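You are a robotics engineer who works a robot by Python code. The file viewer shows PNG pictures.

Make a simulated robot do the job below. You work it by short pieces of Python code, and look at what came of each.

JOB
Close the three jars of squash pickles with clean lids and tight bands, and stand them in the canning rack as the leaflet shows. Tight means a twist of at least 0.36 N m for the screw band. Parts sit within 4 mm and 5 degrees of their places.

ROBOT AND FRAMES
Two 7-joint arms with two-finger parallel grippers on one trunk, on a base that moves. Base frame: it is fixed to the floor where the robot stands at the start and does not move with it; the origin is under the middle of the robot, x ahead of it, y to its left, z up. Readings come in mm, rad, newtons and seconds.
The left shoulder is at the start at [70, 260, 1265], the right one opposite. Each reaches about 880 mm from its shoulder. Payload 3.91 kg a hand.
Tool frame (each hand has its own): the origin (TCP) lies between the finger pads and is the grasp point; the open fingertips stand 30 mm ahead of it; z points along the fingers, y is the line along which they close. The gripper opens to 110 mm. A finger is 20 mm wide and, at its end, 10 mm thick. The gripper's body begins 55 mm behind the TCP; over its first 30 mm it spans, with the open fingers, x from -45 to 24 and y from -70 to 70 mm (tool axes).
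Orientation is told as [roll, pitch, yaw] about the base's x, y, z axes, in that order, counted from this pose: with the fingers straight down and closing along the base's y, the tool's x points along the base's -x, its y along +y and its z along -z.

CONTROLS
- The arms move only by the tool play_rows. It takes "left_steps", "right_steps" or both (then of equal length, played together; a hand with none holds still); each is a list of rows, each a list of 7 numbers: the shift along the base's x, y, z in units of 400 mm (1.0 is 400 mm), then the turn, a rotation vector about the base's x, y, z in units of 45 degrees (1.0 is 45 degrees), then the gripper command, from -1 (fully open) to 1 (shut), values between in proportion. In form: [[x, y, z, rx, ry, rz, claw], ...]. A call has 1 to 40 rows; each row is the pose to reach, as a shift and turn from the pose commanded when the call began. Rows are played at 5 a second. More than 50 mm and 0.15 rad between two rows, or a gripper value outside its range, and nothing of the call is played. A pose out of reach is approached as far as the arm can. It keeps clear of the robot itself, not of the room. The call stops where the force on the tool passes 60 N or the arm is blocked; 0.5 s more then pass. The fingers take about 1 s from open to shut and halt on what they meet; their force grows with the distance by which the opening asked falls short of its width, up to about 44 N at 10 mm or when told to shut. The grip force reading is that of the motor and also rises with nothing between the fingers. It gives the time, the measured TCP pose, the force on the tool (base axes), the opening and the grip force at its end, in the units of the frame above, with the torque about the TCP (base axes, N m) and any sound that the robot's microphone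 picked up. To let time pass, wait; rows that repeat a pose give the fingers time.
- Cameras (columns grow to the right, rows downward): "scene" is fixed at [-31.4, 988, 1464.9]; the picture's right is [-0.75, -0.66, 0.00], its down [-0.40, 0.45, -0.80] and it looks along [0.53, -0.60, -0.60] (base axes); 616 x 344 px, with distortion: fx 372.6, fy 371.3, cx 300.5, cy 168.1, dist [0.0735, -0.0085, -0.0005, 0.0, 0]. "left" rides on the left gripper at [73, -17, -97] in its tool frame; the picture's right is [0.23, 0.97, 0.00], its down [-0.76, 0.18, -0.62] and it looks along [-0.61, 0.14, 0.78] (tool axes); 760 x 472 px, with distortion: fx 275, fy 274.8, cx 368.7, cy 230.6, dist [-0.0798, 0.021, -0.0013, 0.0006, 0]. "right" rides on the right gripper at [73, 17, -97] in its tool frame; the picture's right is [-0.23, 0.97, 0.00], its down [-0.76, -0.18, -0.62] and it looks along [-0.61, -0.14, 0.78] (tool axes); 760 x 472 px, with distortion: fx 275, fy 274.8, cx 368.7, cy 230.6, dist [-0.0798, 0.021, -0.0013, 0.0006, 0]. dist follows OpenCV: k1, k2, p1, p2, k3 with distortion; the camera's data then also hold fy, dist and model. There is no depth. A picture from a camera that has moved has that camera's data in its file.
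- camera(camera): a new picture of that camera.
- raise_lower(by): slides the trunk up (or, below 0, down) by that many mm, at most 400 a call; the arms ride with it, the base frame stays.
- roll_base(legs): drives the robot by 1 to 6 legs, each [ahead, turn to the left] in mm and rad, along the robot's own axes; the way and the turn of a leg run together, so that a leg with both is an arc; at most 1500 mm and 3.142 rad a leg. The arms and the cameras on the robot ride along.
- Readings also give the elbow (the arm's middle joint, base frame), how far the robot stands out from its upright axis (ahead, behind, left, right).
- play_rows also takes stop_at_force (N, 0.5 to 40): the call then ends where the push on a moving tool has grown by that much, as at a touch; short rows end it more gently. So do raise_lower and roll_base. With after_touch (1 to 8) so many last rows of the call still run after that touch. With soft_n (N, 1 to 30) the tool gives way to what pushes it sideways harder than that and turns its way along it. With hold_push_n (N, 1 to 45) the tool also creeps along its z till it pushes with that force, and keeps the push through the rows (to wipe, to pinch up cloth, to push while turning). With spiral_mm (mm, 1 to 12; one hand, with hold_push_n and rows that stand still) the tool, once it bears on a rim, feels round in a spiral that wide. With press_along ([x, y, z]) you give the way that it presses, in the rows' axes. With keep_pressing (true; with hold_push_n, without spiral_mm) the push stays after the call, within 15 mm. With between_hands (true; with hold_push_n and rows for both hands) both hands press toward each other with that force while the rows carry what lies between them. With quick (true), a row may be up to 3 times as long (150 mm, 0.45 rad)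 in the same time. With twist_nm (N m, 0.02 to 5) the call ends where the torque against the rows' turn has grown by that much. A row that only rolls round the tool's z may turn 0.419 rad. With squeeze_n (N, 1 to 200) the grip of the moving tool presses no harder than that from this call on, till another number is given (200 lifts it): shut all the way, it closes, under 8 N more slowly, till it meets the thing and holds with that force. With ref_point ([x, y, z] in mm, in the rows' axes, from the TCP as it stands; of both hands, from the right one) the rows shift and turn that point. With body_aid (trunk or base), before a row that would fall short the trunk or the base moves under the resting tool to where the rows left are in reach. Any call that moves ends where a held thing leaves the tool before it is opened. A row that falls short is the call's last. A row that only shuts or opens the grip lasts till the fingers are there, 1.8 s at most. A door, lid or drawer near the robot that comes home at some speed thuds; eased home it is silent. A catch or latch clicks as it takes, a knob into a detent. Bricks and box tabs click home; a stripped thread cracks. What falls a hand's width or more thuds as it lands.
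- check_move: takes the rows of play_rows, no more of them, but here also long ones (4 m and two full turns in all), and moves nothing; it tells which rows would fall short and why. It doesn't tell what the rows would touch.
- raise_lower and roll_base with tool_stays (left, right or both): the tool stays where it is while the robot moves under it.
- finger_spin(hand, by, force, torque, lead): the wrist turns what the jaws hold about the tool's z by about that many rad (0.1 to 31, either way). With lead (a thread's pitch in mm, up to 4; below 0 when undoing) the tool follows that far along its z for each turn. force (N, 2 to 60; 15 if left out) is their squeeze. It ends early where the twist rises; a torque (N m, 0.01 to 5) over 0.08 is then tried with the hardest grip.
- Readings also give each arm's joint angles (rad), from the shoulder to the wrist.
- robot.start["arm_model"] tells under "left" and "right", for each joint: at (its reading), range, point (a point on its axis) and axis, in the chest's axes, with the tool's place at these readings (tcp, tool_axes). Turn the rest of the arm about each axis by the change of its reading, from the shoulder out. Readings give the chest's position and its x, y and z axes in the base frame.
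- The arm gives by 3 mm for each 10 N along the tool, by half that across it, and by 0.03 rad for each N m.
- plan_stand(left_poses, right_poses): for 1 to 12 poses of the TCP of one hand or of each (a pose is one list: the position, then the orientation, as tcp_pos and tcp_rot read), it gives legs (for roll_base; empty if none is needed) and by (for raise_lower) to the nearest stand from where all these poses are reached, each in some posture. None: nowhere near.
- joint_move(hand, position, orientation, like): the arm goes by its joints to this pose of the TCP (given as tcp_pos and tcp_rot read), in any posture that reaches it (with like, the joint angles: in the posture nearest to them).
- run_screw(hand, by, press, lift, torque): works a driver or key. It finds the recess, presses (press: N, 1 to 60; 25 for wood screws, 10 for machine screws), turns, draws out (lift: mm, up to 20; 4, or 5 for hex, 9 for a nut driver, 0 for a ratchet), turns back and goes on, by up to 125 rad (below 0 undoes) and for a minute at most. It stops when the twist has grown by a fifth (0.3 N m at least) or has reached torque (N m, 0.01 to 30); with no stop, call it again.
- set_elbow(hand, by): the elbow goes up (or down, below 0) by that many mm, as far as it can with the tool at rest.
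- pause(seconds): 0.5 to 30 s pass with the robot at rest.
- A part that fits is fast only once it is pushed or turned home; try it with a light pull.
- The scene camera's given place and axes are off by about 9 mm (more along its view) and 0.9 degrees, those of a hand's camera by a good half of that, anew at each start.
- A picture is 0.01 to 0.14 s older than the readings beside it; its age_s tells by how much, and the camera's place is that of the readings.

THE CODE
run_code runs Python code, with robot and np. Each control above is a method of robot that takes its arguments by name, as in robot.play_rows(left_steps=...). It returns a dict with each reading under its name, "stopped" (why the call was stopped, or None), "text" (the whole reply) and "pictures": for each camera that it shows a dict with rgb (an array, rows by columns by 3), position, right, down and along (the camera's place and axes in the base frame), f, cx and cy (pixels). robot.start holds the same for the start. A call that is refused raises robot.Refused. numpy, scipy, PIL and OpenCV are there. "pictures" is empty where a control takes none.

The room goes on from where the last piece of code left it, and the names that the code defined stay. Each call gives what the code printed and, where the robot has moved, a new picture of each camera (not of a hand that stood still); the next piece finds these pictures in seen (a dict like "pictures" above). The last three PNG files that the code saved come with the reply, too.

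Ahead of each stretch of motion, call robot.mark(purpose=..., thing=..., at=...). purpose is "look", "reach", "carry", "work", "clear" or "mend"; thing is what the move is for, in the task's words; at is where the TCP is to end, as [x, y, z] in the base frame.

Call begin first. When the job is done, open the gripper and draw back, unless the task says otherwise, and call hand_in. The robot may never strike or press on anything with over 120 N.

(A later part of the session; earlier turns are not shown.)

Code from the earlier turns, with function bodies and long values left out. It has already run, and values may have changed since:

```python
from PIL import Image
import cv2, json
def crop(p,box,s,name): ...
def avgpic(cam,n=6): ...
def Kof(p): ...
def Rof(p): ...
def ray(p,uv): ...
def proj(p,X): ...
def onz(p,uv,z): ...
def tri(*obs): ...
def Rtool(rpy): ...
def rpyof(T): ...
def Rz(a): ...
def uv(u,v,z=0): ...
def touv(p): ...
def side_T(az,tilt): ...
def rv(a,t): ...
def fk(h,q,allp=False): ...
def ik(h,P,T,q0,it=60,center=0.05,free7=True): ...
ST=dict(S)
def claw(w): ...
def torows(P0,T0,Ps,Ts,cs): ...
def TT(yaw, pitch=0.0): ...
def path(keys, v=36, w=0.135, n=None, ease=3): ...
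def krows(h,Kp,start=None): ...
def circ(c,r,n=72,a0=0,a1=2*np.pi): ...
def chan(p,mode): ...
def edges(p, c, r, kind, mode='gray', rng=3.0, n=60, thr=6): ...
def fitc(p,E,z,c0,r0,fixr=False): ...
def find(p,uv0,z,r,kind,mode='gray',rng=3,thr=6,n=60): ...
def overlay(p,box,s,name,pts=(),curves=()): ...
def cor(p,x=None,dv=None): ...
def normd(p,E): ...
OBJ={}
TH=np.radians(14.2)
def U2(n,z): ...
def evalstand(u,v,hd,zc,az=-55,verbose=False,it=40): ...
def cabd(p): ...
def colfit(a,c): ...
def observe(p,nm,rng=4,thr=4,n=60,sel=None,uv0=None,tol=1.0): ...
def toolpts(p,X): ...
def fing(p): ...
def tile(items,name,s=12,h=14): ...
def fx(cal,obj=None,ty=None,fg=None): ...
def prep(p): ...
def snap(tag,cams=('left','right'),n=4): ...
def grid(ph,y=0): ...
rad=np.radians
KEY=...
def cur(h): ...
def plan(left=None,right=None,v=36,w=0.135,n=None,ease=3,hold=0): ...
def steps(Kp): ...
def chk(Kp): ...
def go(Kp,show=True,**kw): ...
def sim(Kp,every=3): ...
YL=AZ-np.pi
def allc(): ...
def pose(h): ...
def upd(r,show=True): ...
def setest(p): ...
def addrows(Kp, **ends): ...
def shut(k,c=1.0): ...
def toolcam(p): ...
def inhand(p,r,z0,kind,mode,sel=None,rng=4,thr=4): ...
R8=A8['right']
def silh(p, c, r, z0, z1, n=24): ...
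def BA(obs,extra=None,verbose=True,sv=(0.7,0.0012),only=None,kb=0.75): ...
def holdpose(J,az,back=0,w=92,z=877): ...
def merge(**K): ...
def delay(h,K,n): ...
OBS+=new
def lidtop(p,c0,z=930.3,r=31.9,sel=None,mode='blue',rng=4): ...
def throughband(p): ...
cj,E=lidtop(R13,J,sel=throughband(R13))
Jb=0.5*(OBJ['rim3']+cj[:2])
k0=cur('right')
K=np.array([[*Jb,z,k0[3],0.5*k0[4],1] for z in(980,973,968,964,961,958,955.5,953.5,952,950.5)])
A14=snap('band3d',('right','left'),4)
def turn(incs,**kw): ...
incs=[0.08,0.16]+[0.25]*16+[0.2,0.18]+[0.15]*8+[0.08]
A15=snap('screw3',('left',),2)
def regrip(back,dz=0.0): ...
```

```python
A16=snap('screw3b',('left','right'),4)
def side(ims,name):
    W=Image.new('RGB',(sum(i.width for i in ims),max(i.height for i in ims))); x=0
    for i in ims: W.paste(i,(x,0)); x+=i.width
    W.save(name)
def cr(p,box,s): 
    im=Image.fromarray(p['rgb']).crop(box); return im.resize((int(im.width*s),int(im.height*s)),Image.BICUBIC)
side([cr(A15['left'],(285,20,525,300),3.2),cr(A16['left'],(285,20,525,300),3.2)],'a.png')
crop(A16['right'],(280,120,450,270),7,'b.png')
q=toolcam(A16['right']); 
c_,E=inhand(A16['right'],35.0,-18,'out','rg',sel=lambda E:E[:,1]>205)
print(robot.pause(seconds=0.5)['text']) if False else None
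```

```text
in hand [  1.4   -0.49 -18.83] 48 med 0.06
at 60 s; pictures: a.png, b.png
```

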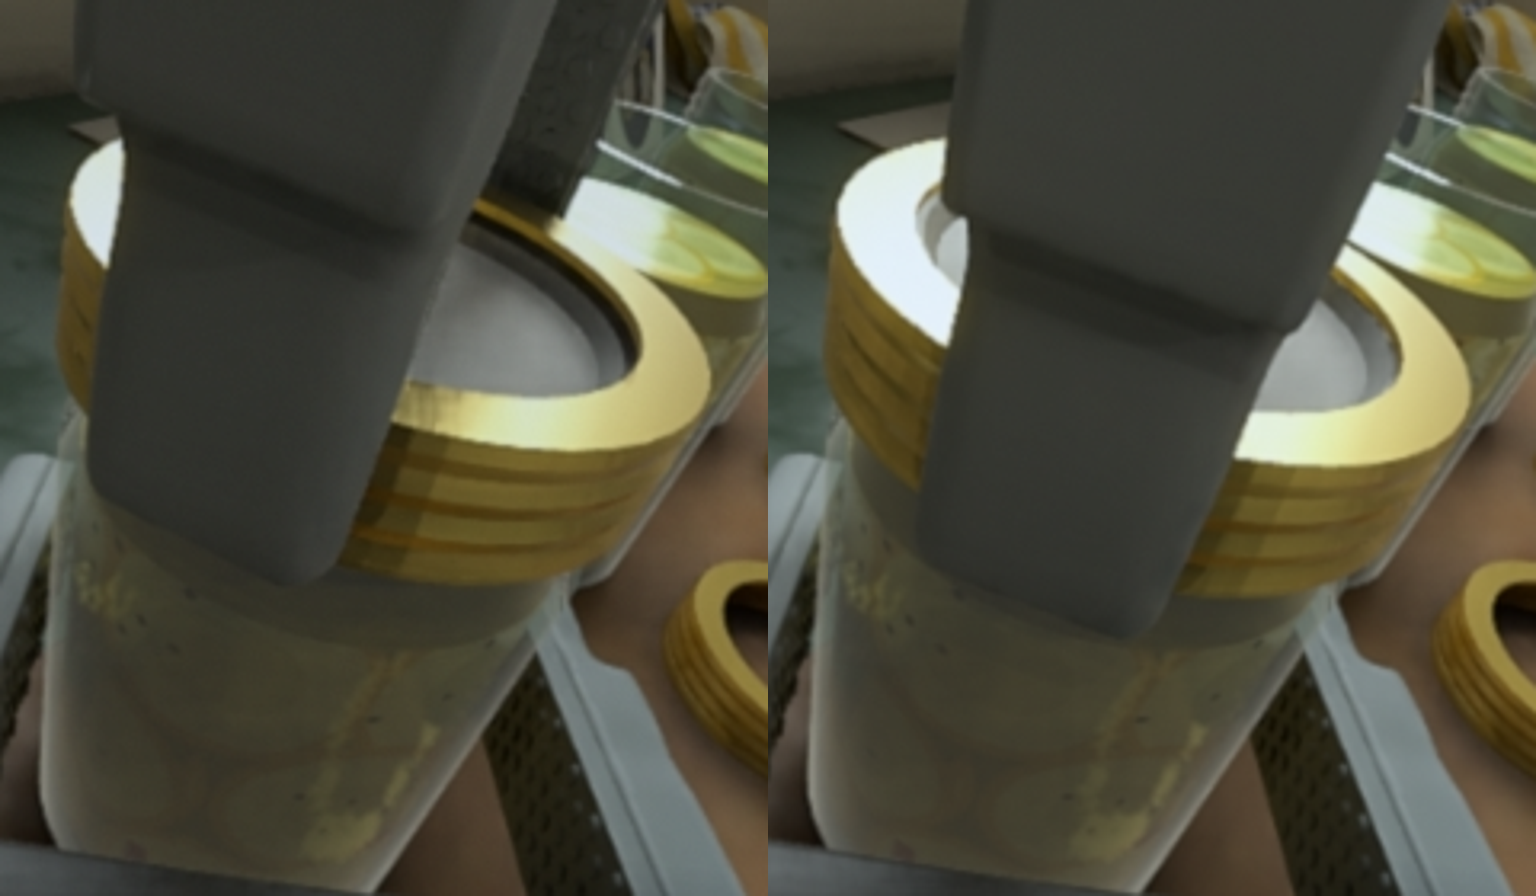

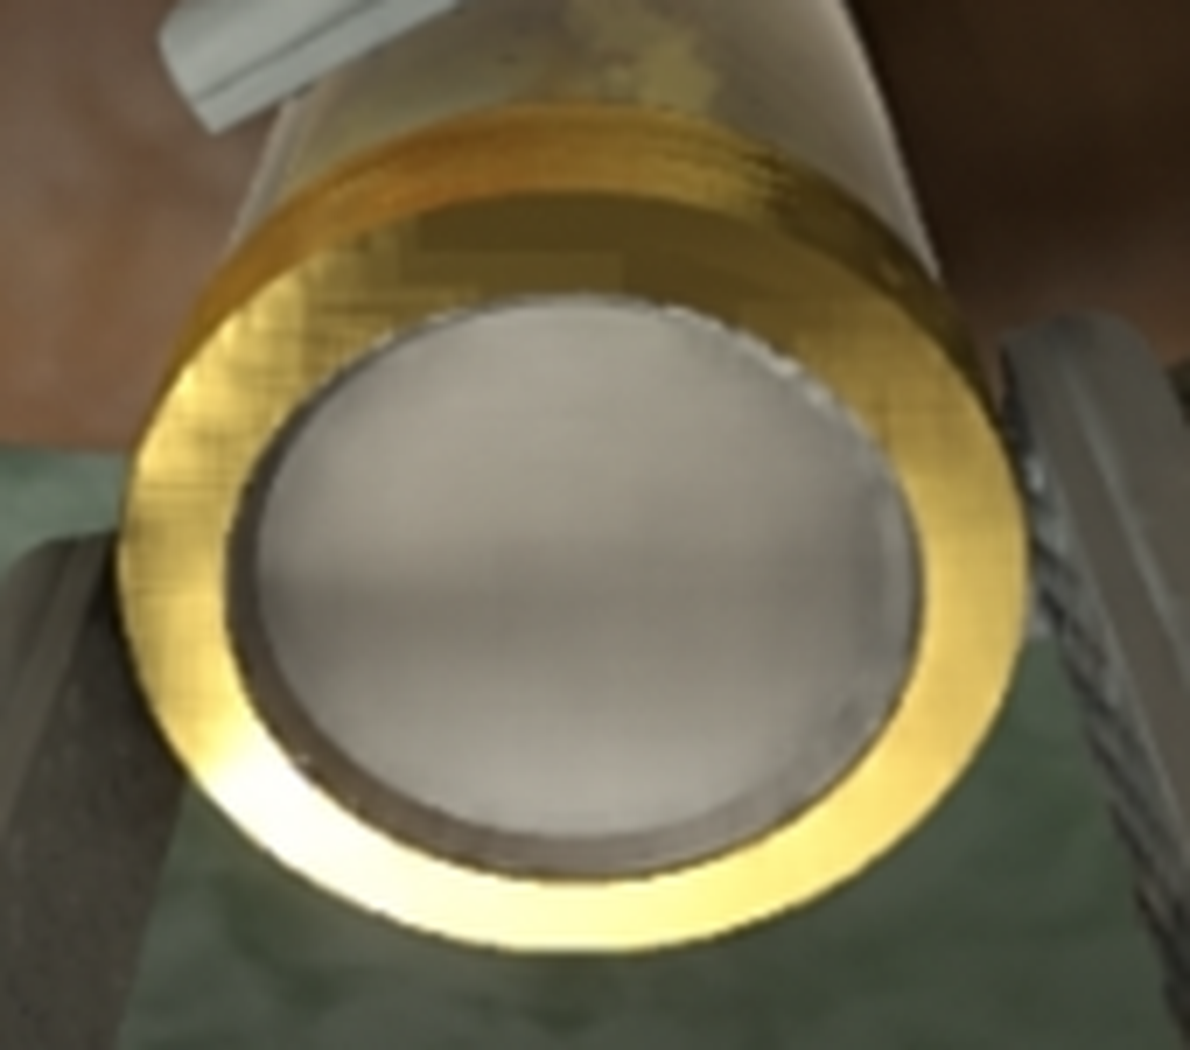

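```python
r=turn([0.035]*12,hold_push_n=3,twist_nm=0.42)
```

```text
t 61.4 stopped: stopped in row 5 (right hand): the torque grew by the amount asked; the commanded pose is now the measured one
  left [552.7, 777.1, 878.8] [0.012, 1.395, 2.427] F [0.4, -0.1, 1.5] T [-0.19, -0.1, -0.04] w 67.5 g 25.8 q [ 1.03  0.1  -1.56  0.62 -0.23  0.91 -2.3 ]
  right [560.6, 766.2, 949.0] [-0.002, -0.001, 0.455] F [-0.2, 0.0, 0.2] T [0.15, 0.07, -0.03] w 69.9 g 25.0 q [ 1.51 -0.13 -1.71  0.58 -1.45  0.08  2.63]
   right joints allow a turn about the tool's z of: [0.349, -6.283] | robot x, y, heading: [76.2, 350.4, 0.8] | chest position: [74.5, 348.9, 1264.3] | stopped in row 5 (right hand): the torque grew by the amount asked; the commanded pose is now the measured one
turned 0.123
at 61 s; pictures: scene, right
```

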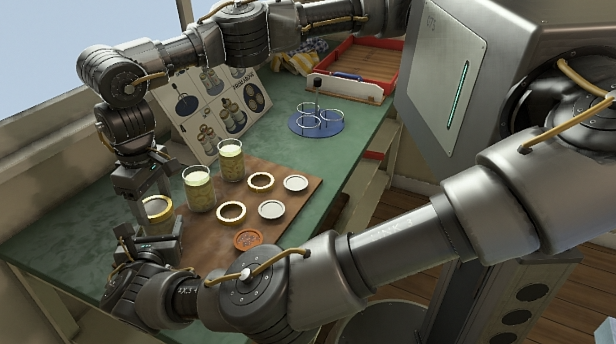

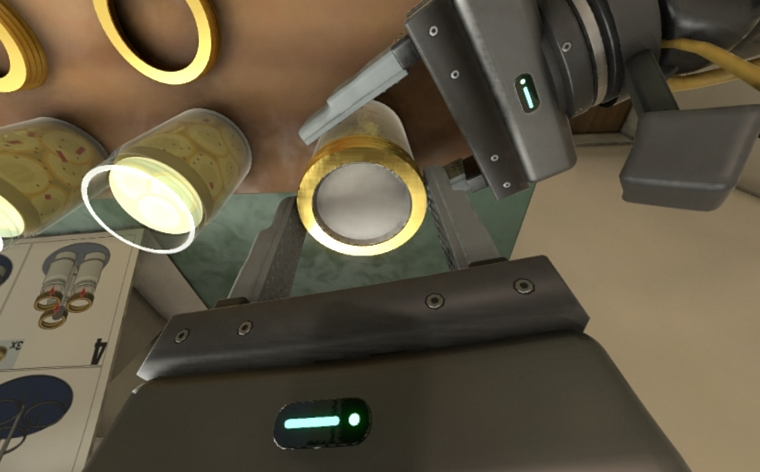

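```python
r=turn([0.015,0.015,0.012,0,0,0],twist_nm=0.65)
print(r['text'])
```

```text
t 63.0 stopped: None
  left [552.1, 777.3, 878.8] [0.015, 1.394, 2.417] F [-0.1, 0.7, 0.3] T [0.15, 0.18, -0.35] w 67.5 g 25.4 q [ 1.04  0.1  -1.57  0.61 -0.23  0.93 -2.29]
  right [560.2, 767.9, 949.1] [0.0, 0.003, 0.438] F [-1.2, -1.6, 1.0] T [-0.14, -0.1, 0.46] w 69.9 g 25.5 q [ 1.54 -0.13 -1.78  0.62 -1.42  0.14  2.7 ]
   right joints allow a turn about the tool's z of: [0.349, -6.283] | robot x, y, heading: [76.2, 350.4, 0.8] | chest position: [76.4, 349.3, 1265.5]
turned 0.017
clock: 63.0
left_tcp_pos: [552.1, 777.3, 878.8]
left_tcp_rot: [0.015, 1.394, 2.417]
left_wrist_force: [-0.1, 0.7, 0.3]
left_mean force: [1.41, 1.22, -0.22]
left_wrist_torque: [0.15, 0.18, -0.35]
left_gripper_width: 67.5
left_grasp_force: 25.4
left_joint angles: [1.038, 0.098, -1.567, 0.606, -0.234, 0.93, -2.295]
left_elbow: [160.9, 820.1, 1069.0]
right_tcp_pos: [560.2, 767.9, 949.1]
right_tcp_rot: [0.0, 0.003, 0.438]
right_wrist_force: [-1.2, -1.6, 1.0]
right_mean force: [-1.32, -1.38, 0.86]
right_wrist_torque: [-0.14, -0.1, 0.46]
right_gripper_width: 69.9
right_grasp_force: 25.5
right_joint angles: [1.536, -0.129, -1.777, 0.623, -1.424, 0.145, 2.698]
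right_elbow: [513.4, 540.3, 1246.8]
right joints allow a turn about the tool's z of: [0.349, -6.283]
trunk travel left (down, up): [-776.0, 164.0]
robot x, y, heading: [76.2, 350.4, 0.8]
stands out: [693.0, 284.0, 334.0, 324.0]
chest position: [76.4, 349.3, 1265.5]
chest axes: [[0.6976, 0.7165, -0.0003], [-0.7165, 0.6976, -0.0001], [0.0002, 0.0003, 1.0]]
at 63 s; pictures: scene
```

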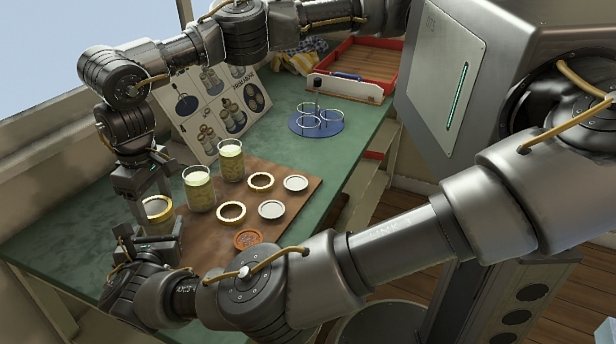

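```python
POST=np.mean([OBJ['ringF'],OBJ['ringL'],OBJ['ringN']],0); print(POST,OBJ['disc0'])
def outw(n): d=OBJ[n]-POST; return d/np.linalg.norm(d)
F_=OBJ['ringF']; k0=cur('right'); print(k0,np.degrees(k0[3]))
y0=k0[3]; yF=y0+(rad(161)-y0)%(2*np.pi)
def yw(f): return y0+f*(yF-y0)
KR=path([k0,[*k0[:2],1015,yw(0.03),0,1],[*uv(730,565,1065),yw(0.15),0,1],[*uv(724,290,1068),yw(0.6),0,1],[*uv(722,70,1040),yw(0.9),0,1],[*(F_+10*outw('ringF')),1003,yF,0,1]],v=40,w=0.14)
kl=cur('left'); op=claw(92); Tl=TT(kl[3],kl[4])
KL=np.vstack([shut(kl,op),path([shut(kl,op),[*(kl[:3]-60*Tl[:,2]),YL,rad(80),op]],v=20,ease=2)])
Kp=merge(right=delay('right',KR,1),left=KL)
print(np.c_[[touv(k[:3]) for k in Kp['right']],np.degrees(Kp['right'][:,3])].round())
chk(Kp)
Kt={'right':np.vstack([Kp['right'],[[*F_,975,yF,0,1],[*F_,942,yF,0,1]]])}; Kt['left']=np.vstack([Kp['left'],Kp['left'][-1:],Kp['left'][-1:]]); chk(Kt)
sim({'right':Kt['right']},3)
```

```text
[643.67 141.17] [643.12 140.98]
[560.2  767.9  949.1   -5.85   0.     1.  ] -334.90444857327003
[[ 731.  607.  949. -335.]
 [ 731.  607.  960. -335.]
 [ 731.  607.  983. -334.]
 [ 731.  607. 1017. -331.]
 [ 731.  590. 1050. -323.]
 [ 730.  567. 1065. -315.]
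 [ 729.  540. 1066. -307.]
 [ 728.  509. 1067. -299.]
 [ 728.  474. 1067. -291.]
 [ 727.  437. 1067. -283.]
 [ 726.  399. 1068. -275.]
 [ 725.  360. 1068. -268.]
 [ 725.  321. 1068. -260.]
 [ 724.  281. 1068. -252.]
 [ 724.  242. 1066. -244.]
 [ 724.  203. 1062. -236.]
 [ 724.  164. 1057. -228.]
 [ 724.  125. 1050. -221.]
 [ 723.   86. 1043. -215.]
 [ 720.   47. 1035. -210.]
 [ 717.    9. 1025. -205.]
 [ 714.  -23. 1015. -202.]
 [ 712.  -45. 1007. -200.]
 [ 710.  -55. 1003. -199.]]
24 rows: right hand would fall short: row 20, 21, 22, 23, 24 (row 20: joint 3, 5 at its end (1 is at the shoulder); short by 20.0 mm and 0.052 rad; another posture of the arm reaches the last pose; with body_aid the robot looks for a place from which the rows are in reach)
26 rows: right hand would fall short: row 20, 21, 22, 23, 24, 25, 26 (row 20: joint 3, 5 at its end (1 is at the shoulder); short by 20.0 mm and 0.052 rad; another posture of the arm reaches the last pose; with body_aid the robot looks for a place from which the rows are in reach)
right 0 [560. 768. 949.] [ 1.55 -0.13 -1.84  0.66 -1.39  0.2   2.74] e 0.0 elbow uv [ 631.  396. 1250.]
right 3 [ 560.  768. 1017.] [ 1.73 -0.11 -1.98  0.82 -1.36  0.4   2.79] e 0.0 elbow uv [ 635.  387. 1311.]
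right 6 [ 574.  703. 1066.] [ 1.92  0.12 -2.04  1.31 -1.24  0.44  2.63] e 0.0 elbow uv [ 673.  309. 1380.]
right 9 [ 597.  602. 1067.] [ 2.    0.39 -2.07  1.71 -1.19  0.34  2.32] e 0.0 elbow uv [ 703.  207. 1402.]
right 12 [ 624.  489. 1068.] [ 2.07  0.69 -2.1   2.01 -1.23  0.26  1.87] e 0.0 elbow uv [ 708.   92. 1399.]
right 15 [ 652.  374. 1062.] [ 2.14  1.02 -2.14  2.17 -1.35  0.2   1.29] e 0.0 elbow uv [ 683.  -27. 1371.]
right 18 [ 680.  260. 1043.] [ 2.39  1.34 -2.38  2.17 -1.47  0.14  0.61] e 0.0 elbow uv [ 623. -127. 1330.]
right 21 [ 698.  153. 1015.] [ 2.44  1.5  -2.57  1.96 -1.47  0.02  0.03] e 51.1 elbow uv [ 594. -161. 1282.]
right 24 [693. 124. 975.] [ 1.46  1.73 -1.57  2.03 -1.46 -0.03 -0.15] e 0.0 elbow uv [ 528. -204. 1269.]
right 25 [693. 124. 942.] [ 1.33  1.71 -1.6   2.   -1.32 -0.08 -0.17] e 0.0 elbow uv [ 534. -200. 1270.]
at 63 s; pictures: scene
```

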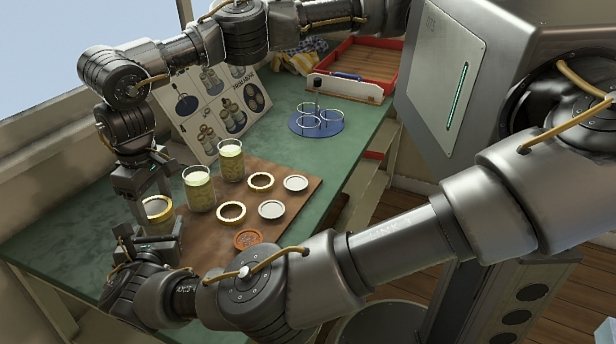

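```python
def ringpath(n,yr):
    C=OBJ[n]; cu=touv([*C,0]); 
    if n=='ringF': mid=[[*uv(724,290,1064),0.6],[*uv(722,70,1020),0.9]]
    elif n=='ringL': mid=[[*uv(724,290,1064),0.6],[*uv(680,130,1020),0.9]]
    else: mid=[[*uv(700,290,1064),0.5],[*uv(585,90,1015),0.8],[*uv(580,-20,1000),0.95]]
    ks=[k0,[*k0[:2],1015,y0,0,1],[*uv(730,565,1064),y0+0.1*(yr-y0),0,1]]+[[*m[:3],y0+m[3]*(yr-y0),0,1] for m in mid]+[[*(C+10*outw(n)),990,yr,0,1]]
    return np.vstack([path(ks,v=45,w=0.14),[[*C,975,yr,0,1],[*C,940,yr,0,1]]])
for up in(50,70,90,110):
    for n,a in(('ringF',161),('ringL',100),('ringN',41)):
        K=ringpath(n,y0+(rad(a)-y0)%(2*np.pi)); K[:,2]-=up*np.clip(np.arange(1,len(K)+1)/3,0,1)
        Kl=np.vstack([KL,np.repeat(KL[-1:],len(K)-len(KL),0)]); Kl[:,:2]+=np.clip(np.arange(len(K))/8,0,1)[:,None]*np.array([-60,90])
        print(up,n,robot.check_move(**steps({'right':K,'left':Kl}))['text'][:150])
    c=np.array(ST['chest position'])+[0,0,up]; Rc=np.array(ST['chest axes']).T
    for j in('rim2','rim1'):
        for az in(-55,-45,-35):
            hp=np.array(holdpose(OBJ[j],TH+rad(az)))
            q,e,er,m=ik('left',Rc.T@(hp[:3]-c),Rc.T@TT(hp[3],hp[4]),ST['left_joint angles'])
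            print('   left',j,az,q,'e %.1f m %.2f'%(e,m))
```

```text
50 ringF every row is in reach
50 ringL every row is in reach
50 ringN right hand would fall short: row 7, 8, 9, 10, 11, 12, 13, 14, 15, 16, 17, 18, 19 (row 7: joint 5, 7 at its end (1 is at the shoulder); short by 43.0 m
   left rim2 -55 [ 0.88 -0.07 -1.46  0.61 -0.27  0.71 -2.46] e 0.0 m 0.33
   left rim2 -45 [ 0.77  0.02 -1.33  0.86 -0.21  0.42 -2.5 ] e 0.0 m 0.42
   left rim2 -35 [ 0.68  0.04 -1.29  1.02 -0.07  0.2  -2.5 ] e 0.0 m 0.45
   left rim1 -55 [ 0.8  -0.25 -1.47  0.62 -0.21  0.53 -2.49] e 0.0 m 0.15
   left rim1 -45 [ 0.7  -0.18 -1.37  0.83 -0.12  0.27 -2.54] e 0.0 m 0.22
   left rim1 -35 [ 0.61 -0.17 -1.36  0.94  0.04  0.09 -2.56] e 0.0 m 0.23
70 ringF every row is in reach
70 ringL every row is in reach
70 ringN right hand would fall short: row 7, 8, 9, 10, 11, 12, 13, 14, 15, 16, 17, 18, 19 (row 7: joint 5, 7 at its end (1 is at the shoulder); short by 33.0 m
   left rim2 -55 [ 0.87 -0.14 -1.58  0.43 -0.13  0.84 -2.37] e 0.0 m 0.26
   left rim2 -45 [ 0.77 -0.03 -1.35  0.74 -0.19  0.5  -2.51] e 0.0 m 0.37
   left rim2 -35 [ 0.67  0.01 -1.29  0.92 -0.06  0.27 -2.51] e 0.0 m 0.41
   left rim1 -55 [ 0.8  -0.32 -1.57  0.42 -0.11  0.65 -2.42] e 0.0 m 0.08
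   left rim1 -45 [ 0.69 -0.23 -1.38  0.7  -0.1   0.35 -2.55] e 0.0 m 0.17
   left rim1 -35 [ 0.6  -0.21 -1.35  0.83  0.05  0.16 -2.58] e 0.0 m 0.19
90 ringF every row is in reach
90 ringL every row is in reach
90 ringN right hand would fall short: row 7, 8, 9, 10, 11, 12, 13, 14, 15, 16, 17, 18 (row 7: joint 5, 7 at its end (1 is at the shoulder); short by 12.0 mm an
   left rim2 -55 [ 0.84 -0.28 -1.67  0.12 -0.    1.01 -2.26] e 6.7 m 0.09
   left rim2 -45 [ 0.76 -0.09 -1.38  0.59 -0.16  0.6  -2.51] e 0.0 m 0.32
   left rim2 -35 [ 0.66 -0.03 -1.3   0.8  -0.05  0.35 -2.53] e 0.0 m 0.37
   left rim1 -55 [ 0.77 -0.4  -1.66  0.23  0.    0.76 -2.32] e 5.9 m 0.00
   left rim1 -45 [ 0.68 -0.29 -1.4   0.53 -0.08  0.47 -2.56] e 0.0 m 0.11
   left rim1 -35 [ 0.58 -0.25 -1.34  0.7   0.05  0.26 -2.6 ] e 0.0 m 0.15
110 ringF every row is in reach
110 ringL every row is in reach
110 ringN right hand would fall short: row 8, 9, 10 (row 8: joint 5, 7 at its end (1 is at the shoulder); short by 21.0 mm and 0.0 rad; another posture of the a
   left rim2 -55 [ 0.82 -0.27 -1.66  0.12 -0.    1.01 -2.29] e 18.7 m 0.09
   left rim2 -45 [ 0.77 -0.2  -1.48  0.32 -0.05  0.76 -2.42] e 0.0 m 0.20
   left rim2 -35 [ 0.66 -0.09 -1.3   0.66 -0.04  0.45 -2.55] e 0.0 m 0.32
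   left rim1 -55 [ 0.76 -0.29 -1.66  0.4   0.    0.68 -2.35] e 30.6 m 0.11
   left rim1 -45 [ 0.68 -0.4  -1.48  0.26  0.    0.63 -2.48] e 2.8 m 0.00
   left rim1 -35 [ 0.58 -0.33 -1.3   0.51  0.03  0.38 -2.65] e 0.0 m 0.08
at 63 s; pictures: scene
```

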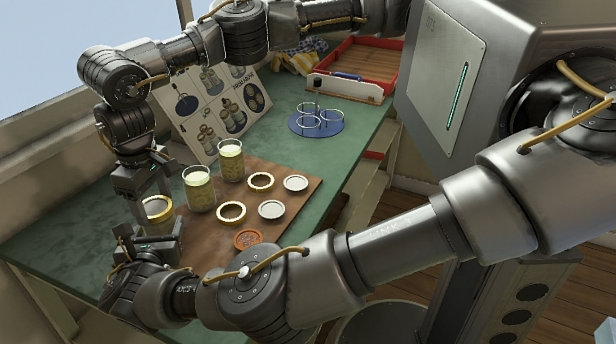

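```python
for up in(55,65,80):
    K=ringpath('ringN',y0+(rad(221)-y0)%(2*np.pi)); K[:,2]-=up*np.clip(np.arange(1,len(K)+1)/3,0,1)
    Kl=np.vstack([KL,np.repeat(KL[-1:],len(K)-len(KL),0)]); Kl[:,:2]+=np.clip(np.arange(len(K))/8,0,1)[:,None]*np.array([-60,90])
    print(up,len(K),robot.check_move(**steps({'right':K,'left':Kl}))['text'][:200])
```

```text
55 31 right hand would fall short: row 21, 22, 23, 24, 25, 26, 27 (row 21: joint 3, 4 at its end (1 is at the shoulder); short by 27.0 mm and 0.105 rad; another posture of the arm reaches the last pose; wit
65 31 right hand would fall short: row 21, 22, 23, 24, 25, 26, 27 (row 21: joint 3, 4 at its end (1 is at the shoulder); short by 18.0 mm and 0.07 rad; another posture of the arm reaches the last pose; with
80 31 right hand would fall short: row 22, 23, 24, 25 (row 22: joint 3, 4 at its end (1 is at the shoulder); short by 33.0 mm and 0.14 rad; another posture of the arm reaches the last pose; with body_aid th
at 63 s; pictures: scene
```

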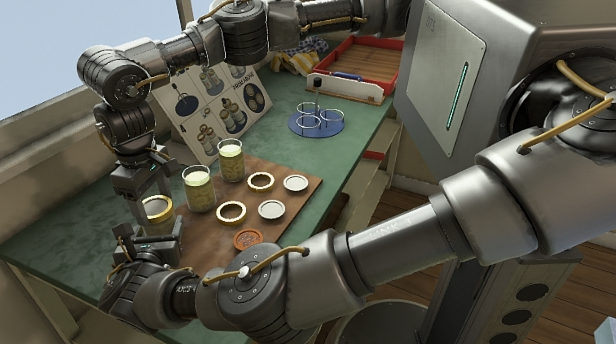

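```python
def ringpathN(yr,zl=992):
    C=OBJ['ringN']
    mid=[[*uv(724,290,1064),0.5],[*uv(690,150,1005),0.75],[*uv(625,40,zl),0.9],[*uv(600,-15,zl),0.97]]
    ks=[k0,[*k0[:2],1015,y0,0,1],[*uv(730,565,1064),y0+0.1*(yr-y0),0,1]]+[[*m[:3],y0+m[3]*(yr-y0),0,1] for m in mid]+[[*(C+8*outw('ringN')),zl-3,yr,0,1]]
    return np.vstack([path(ks,v=45,w=0.14),[[*C,975,yr,0,1],[*C,940,yr,0,1]]])
for up in(55,65,80):
    K=ringpathN(y0+(rad(221)-y0)%(2*np.pi)); K[:,2]-=up*np.clip(np.arange(1,len(K)+1)/3,0,1)
    Kl=np.vstack([KL,np.repeat(KL[-1:],len(K)-len(KL),0)]); Kl[:,:2]+=np.clip(np.arange(len(K))/8,0,1)[:,None]*np.array([-60,90])
    print(up,len(K),robot.check_move(**steps({'right':K,'left':Kl}))['text'][:200])
```

```text
55 31 every row is in reach
65 31 every row is in reach
80 31 every row is in reach
at 63 s; pictures: scene
```

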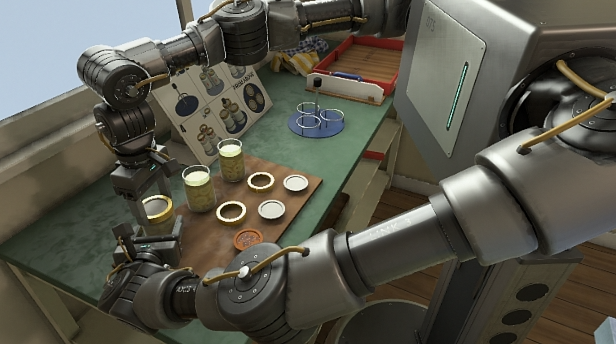

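```python
k0=cur('right'); kl=cur('left'); op=claw(92); Tl=TT(kl[3],kl[4])
KL=np.vstack([shut(kl,op),path([shut(kl,op),[*(kl[:3]-60*Tl[:,2]),YL,rad(80),op]],v=20,ease=2)])
KR=delay('right',path([k0,[*k0[:2],1000,k0[3]+0.1,0,1]],v=18,ease=2),1)
Kp=merge(right=KR,left=KL); print(np.c_[Kp['right'],Kp['left']])
robot.mark(purpose='carry',thing='closed jar',at=[*OBJ['ringF'].round(1).tolist(),943])
r=go(Kp)
if r['stopped'] is None: upd(robot.raise_lower(by=65))
A17=snap('lift3',('right','left'),2)
```

```text
[[ 560.2   767.9   949.1    -5.85    0.      1.    552.1   777.3   878.8    -3.88    1.39   -0.67]
 [ 560.2   767.9   955.09   -5.83    0.      1.    546.97  781.98  880.04   -3.88    1.39   -0.67]
 [ 560.2   767.9   967.06   -5.81    0.      1.    536.7   791.35  882.52   -3.87    1.39   -0.67]
 [ 560.2   767.9   982.04   -5.78    0.      1.    523.86  803.05  885.63   -3.86    1.4    -0.67]
 [ 560.2   767.9   994.01   -5.76    0.      1.    513.59  812.42  888.11   -3.86    1.4    -0.67]
 [ 560.2   767.9  1000.     -5.75    0.      1.    508.46  817.1   889.35   -3.85    1.4    -0.67]]
t 64.7 stopped: None
  left [509.3, 816.0, 889.5] [-0.016, 1.393, 2.421] F [0.4, 0.0, -0.7] T [0.0, 0.0, -0.01] w 92.6 g 0.1 q [ 1.03  0.28 -1.53  0.82 -0.24  0.86 -2.3 ]
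  right [559.9, 766.9, 999.9] [0.001, 0.0, 0.523] F [0.4, 0.0, -4.4] T [-0.01, 0.0, 0.03] w 69.9 g 25.0 q [ 1.67 -0.1  -1.93  0.78 -1.38  0.33  2.75]
   left joints allow a turn about the tool's z of: [1.92, -6.109] | right joints allow a turn about the tool's z of: [0.175, -6.283] | robot x, y, heading: [76.2, 350.4, 0.8] | chest position: [75.9, 348.2, 1266.0]
  err right [-0.3 -1.  -0.1] [ 0.05  0.03 -0.86]
  err left [ 0.84 -1.1   0.15] [0.24 0.04 0.42]
t 66.1 stopped: None
  left [509.6, 814.5, 953.4] [-0.014, 1.393, 2.427] F [-0.1, 0.4, -0.6] T [-0.03, 0.02, 0.02] w 92.6 g 0.1 q [ 1.02  0.28 -1.5   0.83 -0.28  0.85 -2.33]
  right [560.9, 767.0, 1063.2] [0.001, 0.0, 0.523] F [-0.3, -0.7, -4.7] T [0.01, 0.02, -0.01] w 69.9 g 25.1 q [ 1.68 -0.1  -1.94  0.8  -1.36  0.35  2.76]
   robot x, y, heading: [76.2, 350.4, 0.8] | chest position: [75.8, 349.4, 1329.0]
at 66 s; pictures: scene, right, left
```

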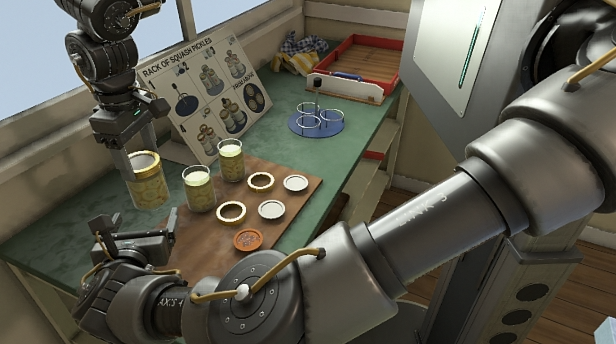

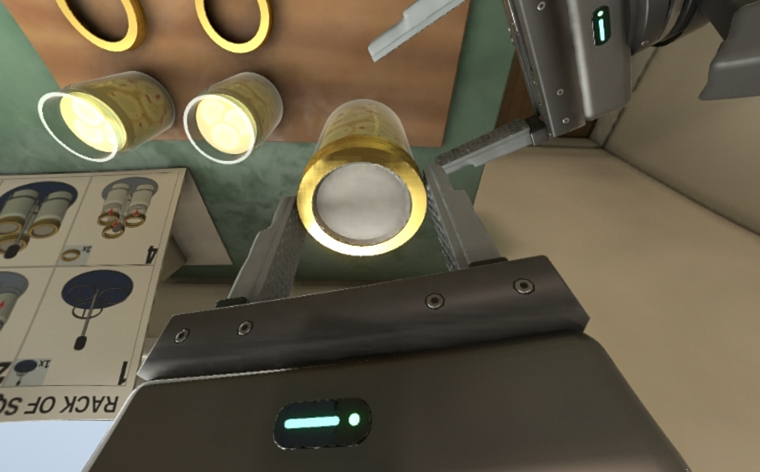

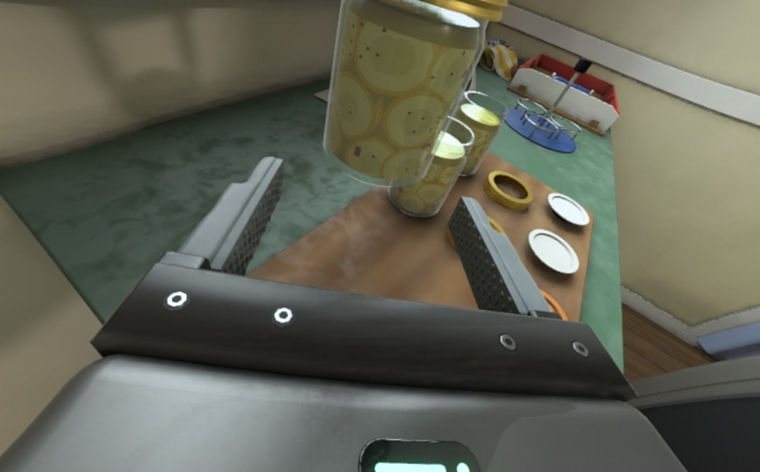

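```python
k0=cur('right'); y0=k0[3]; yF=y0+(rad(161)-y0)%(2*np.pi)
Kp=plan(right=[[*uv(729,500,1067),yw(0.25),0,1],[*uv(724,280,1066),yw(0.65),0,1],[*uv(722,70,1020),yw(0.92),0,1],[*(F_+8*outw('ringF')),990,yF,0,1]],v=42,w=0.14)
print(np.c_[[touv(k[:3]) for k in Kp['right']],np.degrees(Kp['right'][:,3])].round())
if chk(Kp):
    go(Kp)
    A18=snap('rackF',('right','scene'),4)
    overlay(cor(A18['right']),(200,0,560,280),3.8,'a.png',curves=allc())
    crop(A18['scene'],(270,30,380,150),8,'b.png')
```

```text
[[ 732.  600. 1064. -328.]
 [ 731.  587. 1064. -323.]
 [ 731.  566. 1065. -317.]
 [ 730.  541. 1066. -309.]
 [ 729.  514. 1067. -301.]
 [ 729.  486. 1067. -293.]
 [ 728.  457. 1067. -286.]
 [ 727.  426. 1067. -278.]
 [ 726.  394. 1067. -270.]
 [ 726.  361. 1067. -262.]
 [ 725.  326. 1066. -255.]
 [ 724.  289. 1066. -247.]
 [ 724.  250. 1064. -239.]
 [ 724.  210. 1057. -231.]
 [ 724.  171. 1047. -224.]
 [ 724.  131. 1036. -218.]
 [ 723.   92. 1026. -212.]
 [ 721.   53. 1016. -208.]
 [ 717.   13. 1007. -204.]
 [ 713.  -20.  998. -201.]
 [ 710.  -43.  993. -200.]
 [ 709.  -54.  990. -199.]]
22 rows: every row is in reach
t 71.2 stopped: None
  left [510.7, 814.1, 954.1] [-0.018, 1.394, 2.422] F [-0.1, -0.3, 0.0] T [0.02, 0.04, 0.02] w 92.6 g 0.2 q [ 1.02  0.27 -1.5   0.82 -0.28  0.86 -2.33]
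  right [703.2, 121.4, 990.5] [-0.001, -0.007, 2.801] F [-0.6, 0.7, -4.6] T [0.0, 0.0, -0.02] w 69.6 g 24.9 q [ 1.8   1.71 -2.04  1.92 -1.35 -0.11 -0.23]
   right joints allow a turn about the tool's z of: [3.142, -2.793] | robot x, y, heading: [76.2, 350.4, 0.8] | chest position: [75.6, 348.4, 1330.7]
  err right [ 2.85 -0.11  0.5 ] [ 0.19  0.36 -0.51]
at 71 s; pictures: scene, right, a.png, b.png
```

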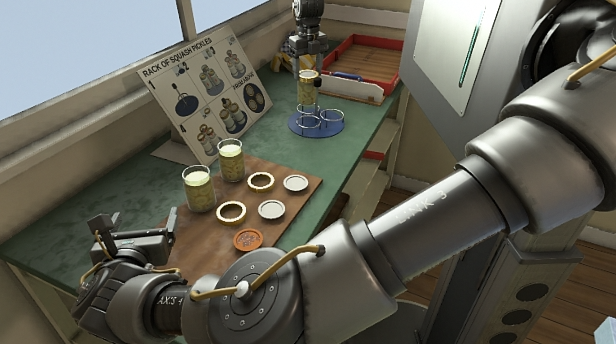

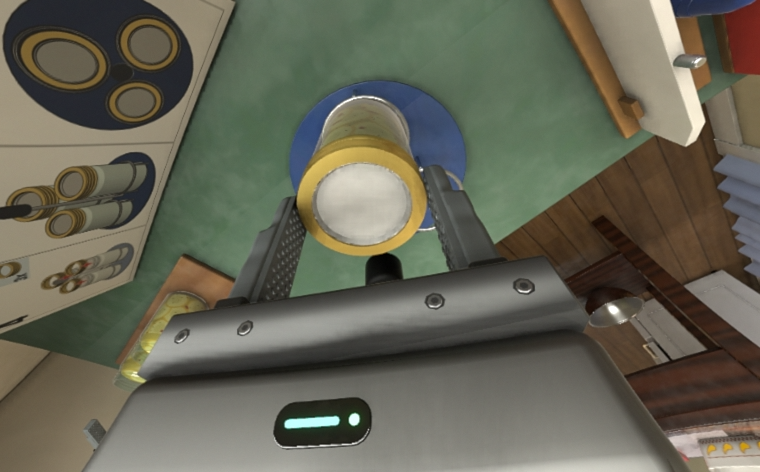

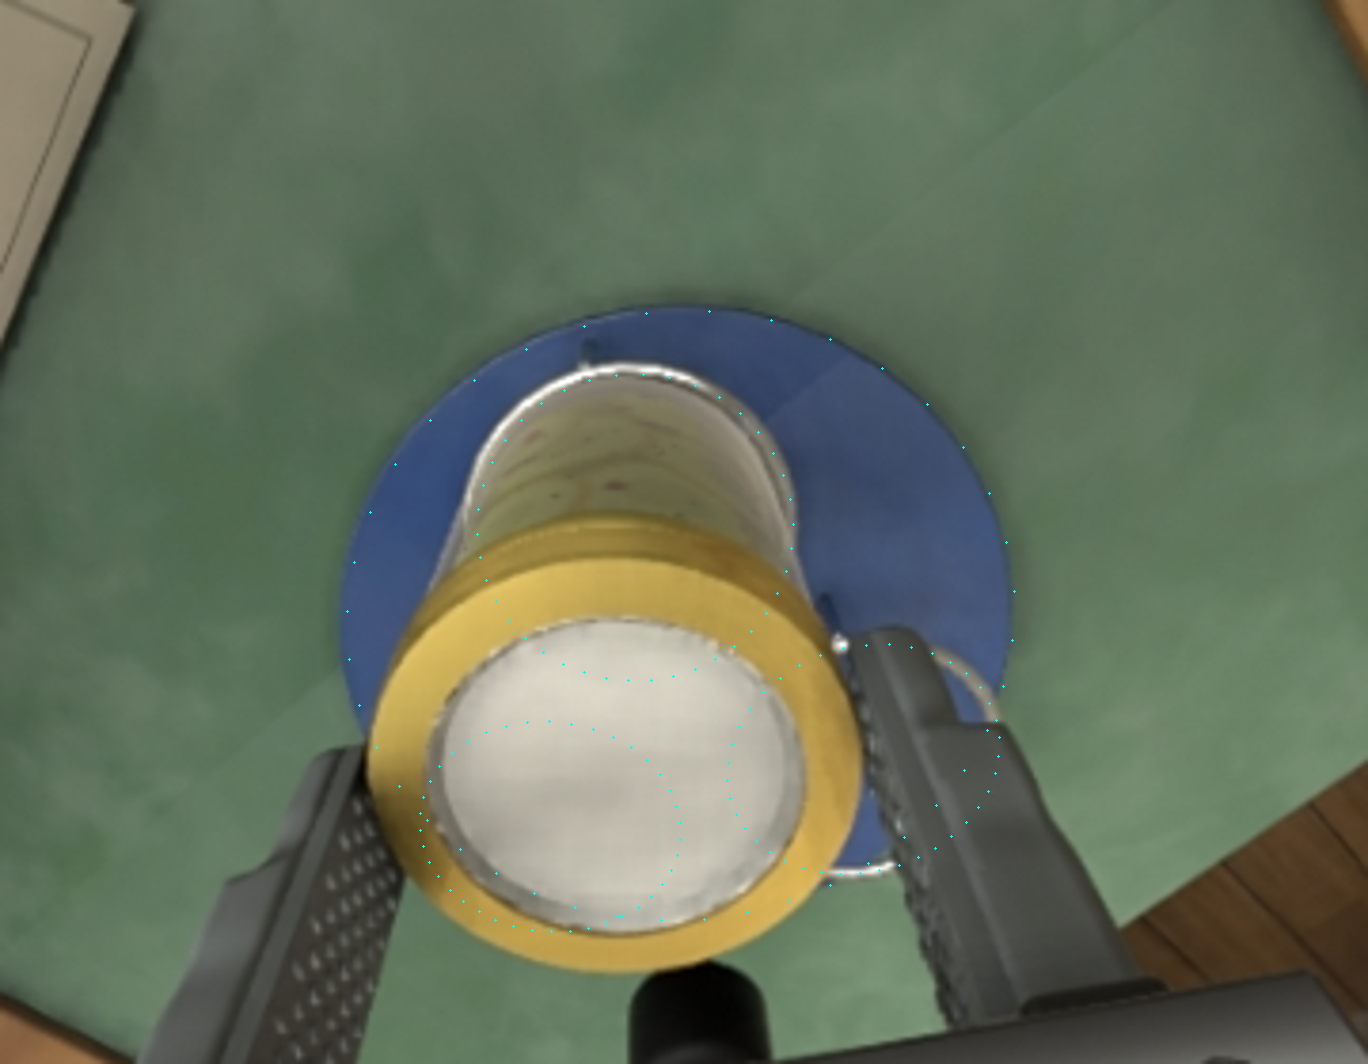

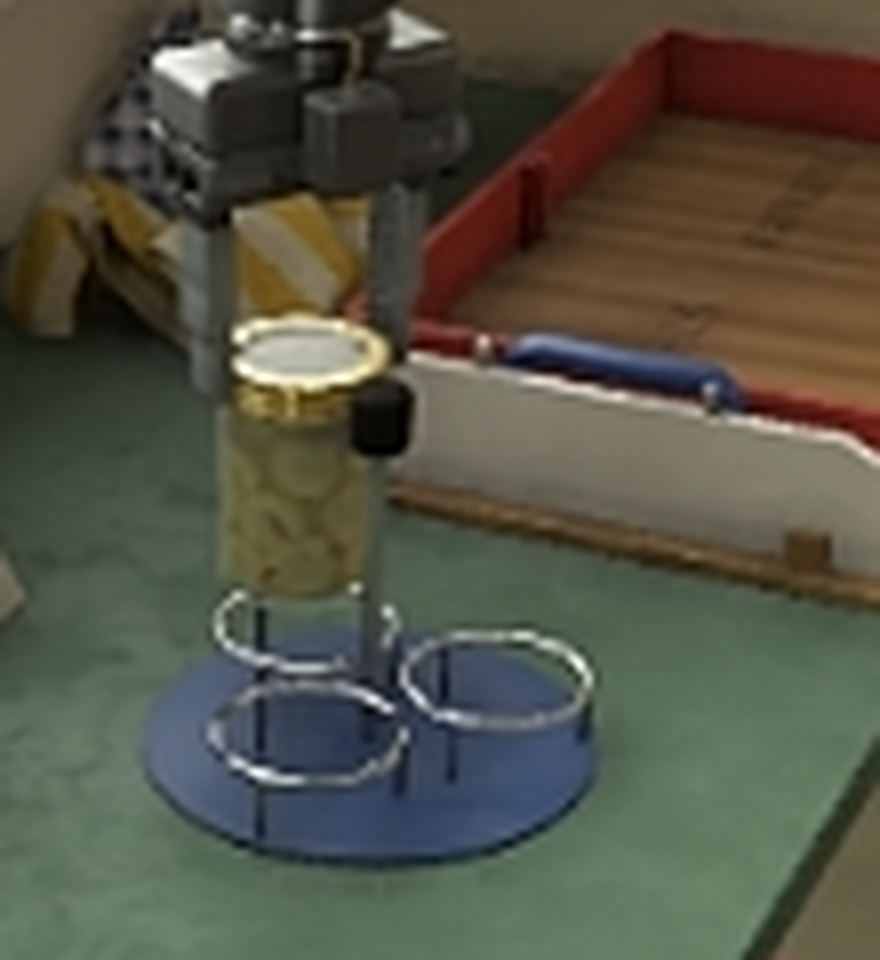

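```python
R18=A18['right']
def notjar(p,m=4):
    q=toolcam(p); hull=cv2.convexHull(np.vstack([proj(q,circ([0.5,0,-118],33.5)),proj(q,circ([0.5,0,-18],35.5))]).astype(np.float32))
    w=p['w']/2; fg=[cv2.convexHull(proj(q,np.array([[x,s*(w+y),z] for x in(-11,11) for y in(0,16) for z in(-30,50)])).astype(np.float32)) for s in(-1,1)]
    return lambda E:np.array([all(cv2.pointPolygonTest(H,(float(e[0]),float(e[1])),True)<-m for H in [hull]+fg) and e[1]<255 for e in E],bool)
new=[observe(R18,'disc0',4,n=120,sel=notjar(R18)),observe(R18,'ringF',3,n=120,sel=notjar(R18,1)),observe(R18,'ringN',3,n=120,sel=notjar(R18,2))]
OBS+=new
BA(OBS,verbose=3,only=['ringF','ringL','ringN','disc0']); setest(R18)
def foot(p,zf=-117.0,r=33.1):
    q=toolcam(p); c=np.array([0.5,0,zf])
    for rg in(3,1.5):
        E=edges(q,c,r,'out','blue',rg,120,2); E=E[E[:,1]<128]
        c,_,res=fitc(q,E,zf,c,r,fixr=True)
    print('foot',c,len(E),np.median(np.abs(res))); return c,E
cf,Ef=foot(A17['right'])
cf8,_=foot(R8,832-957.2); print('check on the standing jar',Rz(rad(-5.44))[:2,:2].T@(OBJ['rim3']-[561.73,769.28]))
inhand(R18,35.0,-18,'out','rg',sel=lambda E:E[:,1]>205)
overlay(R18,(270,60,490,280),5,'a.png',[o[2] for o in new]); overlay(A17['right'],(290,80,440,200),7,'b.png',[Ef])
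```

```text
right rackF disc0 d [1.81 0.9 ] 62 med 0.16
right rackF ringF d [1.68 0.26] 42 med 0.15
right rackF ringN d [ 0.61 -0.2 ] 6 med 0.07
cost 130 ('left', array([-2.17, -0.65, -0.37]), array([0.18, 0.21, 0.27])) ('right', array([  3.91,  -0.58, -11.03]), array([-0.01, -0.02,  0.63]))
{'bandi': array([845.09,  26.66]), 'disc': array([823.42,  95.86]), 'lid': array([845.12,  32.23]), 'rim': array([928.76,  29.77]), 'ring': array([853.6 ,  37.53])}
disc0 [643.64 141.39] sd [0.5  0.47]
ringF [693.42 124.29] sd [0.52 0.48]
ringL [634.19 192.56] sd [0.46 0.44]
ringN [605.15 107.18] sd [0.49 0.48]
right rackF disc0 62 sd 0.11 mean 0.20
right rackF ringF 42 sd 0.29 mean 0.56
right rackF ringN 6 sd 0.10 mean 0.00
est right [701.36 121.1  990.32] vs reading [-1.84 -0.3  -0.18] rpy deg [  0.04  -0.41 160.56]
foot [  -0.26   -0.05 -117.  ] 48 0.22991221111991678
foot [  -0.53   -0.12 -125.2 ] 50 0.2635575072023535
check on the standing jar [-0.14 -0.33]
in hand [  1.59  -0.38 -18.98] 46 med 0.08
at 71 s; pictures: a.png, b.png
```

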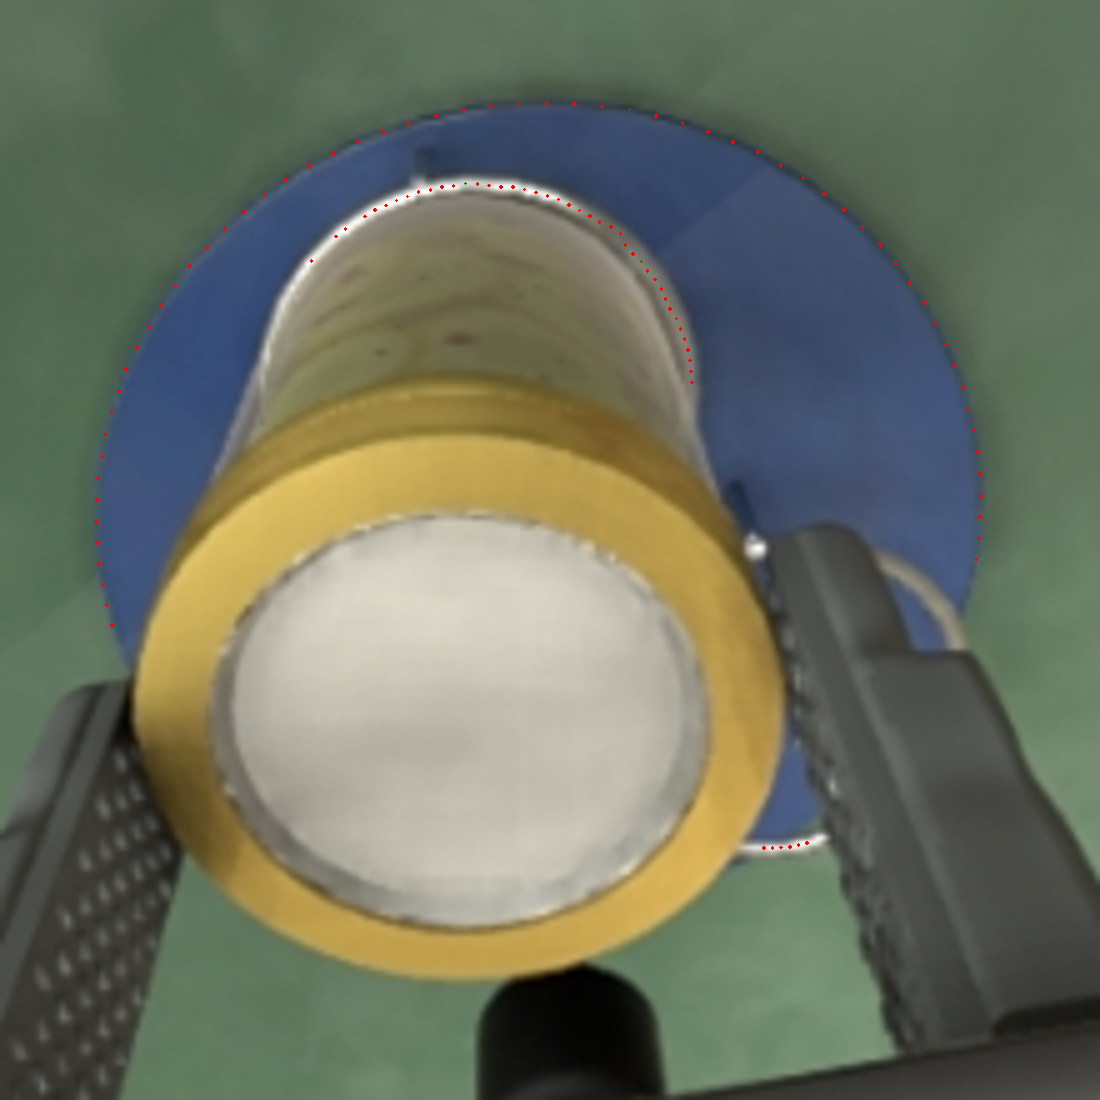

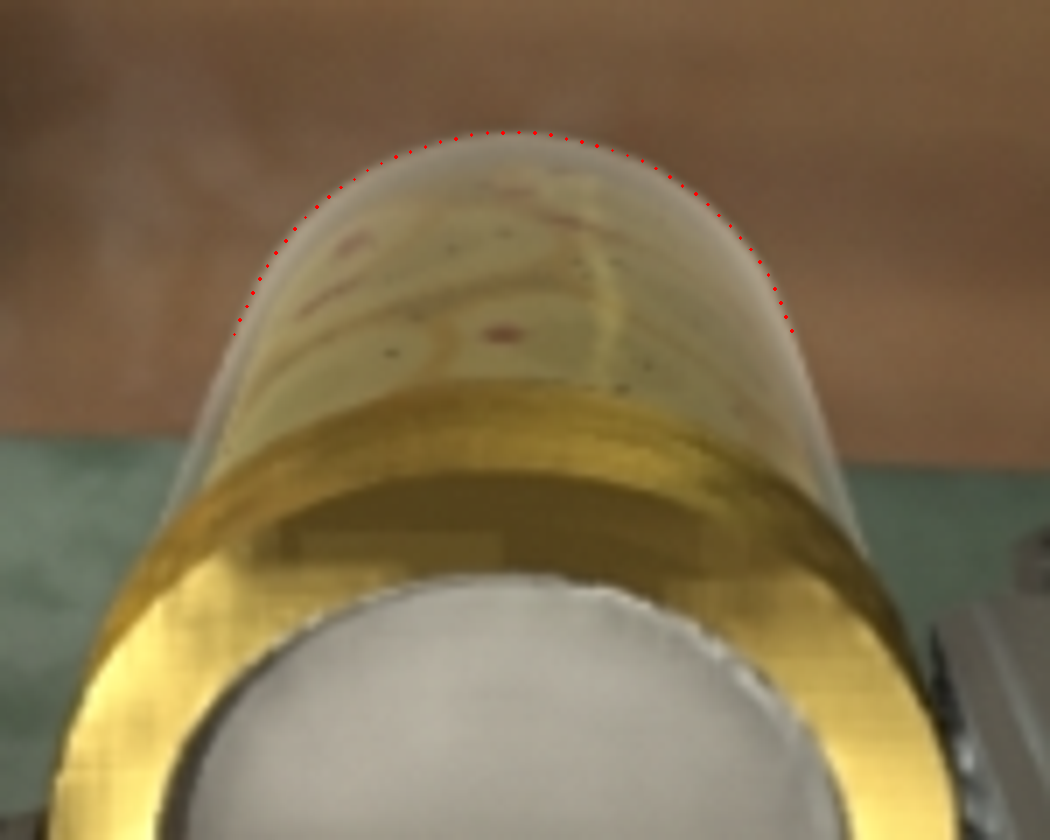

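```python
def lower(n,off=(0,0)):
    k0=cur('right'); C=OBJ[n]-np.array(off)
    K=[[*(0.5*(k0[:2]+C)),k0[2]-2,k0[3],0.5*k0[4],1],[*C,k0[2]-6,k0[3],0,1]]+[[*C,z,k0[3],0,1] for z in(979,972,964,956,950,946,943,941,939.5)]
    return go({'right':np.array(K)},stop_at_force=3.5)
lower('ringF')
A19=snap('rackFd',('right','scene'),4)
overlay(cor(A19['right']),(250,40,510,280),4.5,'a.png',curves=allc())
crop(A19['scene'],(270,40,380,150),8,'b.png')
```

```text
t 74.4 stopped: stopped in row 11 (right hand): the force on the tool changed by as much as was asked; the commanded pose now lies on the row's line, as far along as the tool got
  left [510.7, 813.8, 954.3] [-0.017, 1.393, 2.421] F [0.9, 0.6, 0.8] T [0.02, 0.02, 0.0] w 92.6 g 0.1 q [ 1.02  0.27 -1.5   0.82 -0.28  0.86 -2.33]
  right [693.3, 122.1, 943.2] [0.001, 0.001, 2.809] F [-0.1, -0.7, -4.1] T [-0.03, 0.02, 0.01] w 69.6 g 24.8 q [ 1.69  1.66 -2.16  1.9  -1.13 -0.16 -0.23]
   right joints allow a turn about the tool's z of: [3.142, -2.793] | robot x, y, heading: [76.2, 350.4, 0.8] | chest position: [75.5, 348.1, 1330.7] | stopped in row 11 (right hand): the force on the tool changed by as much as was asked; the commanded pose now lies on the row's line, as far along as the tool got
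  err right [-0.12 -2.19  3.7 ] [-0.07 -0.04  0.38]
at 74 s; pictures: scene, right, a.png, b.png
```

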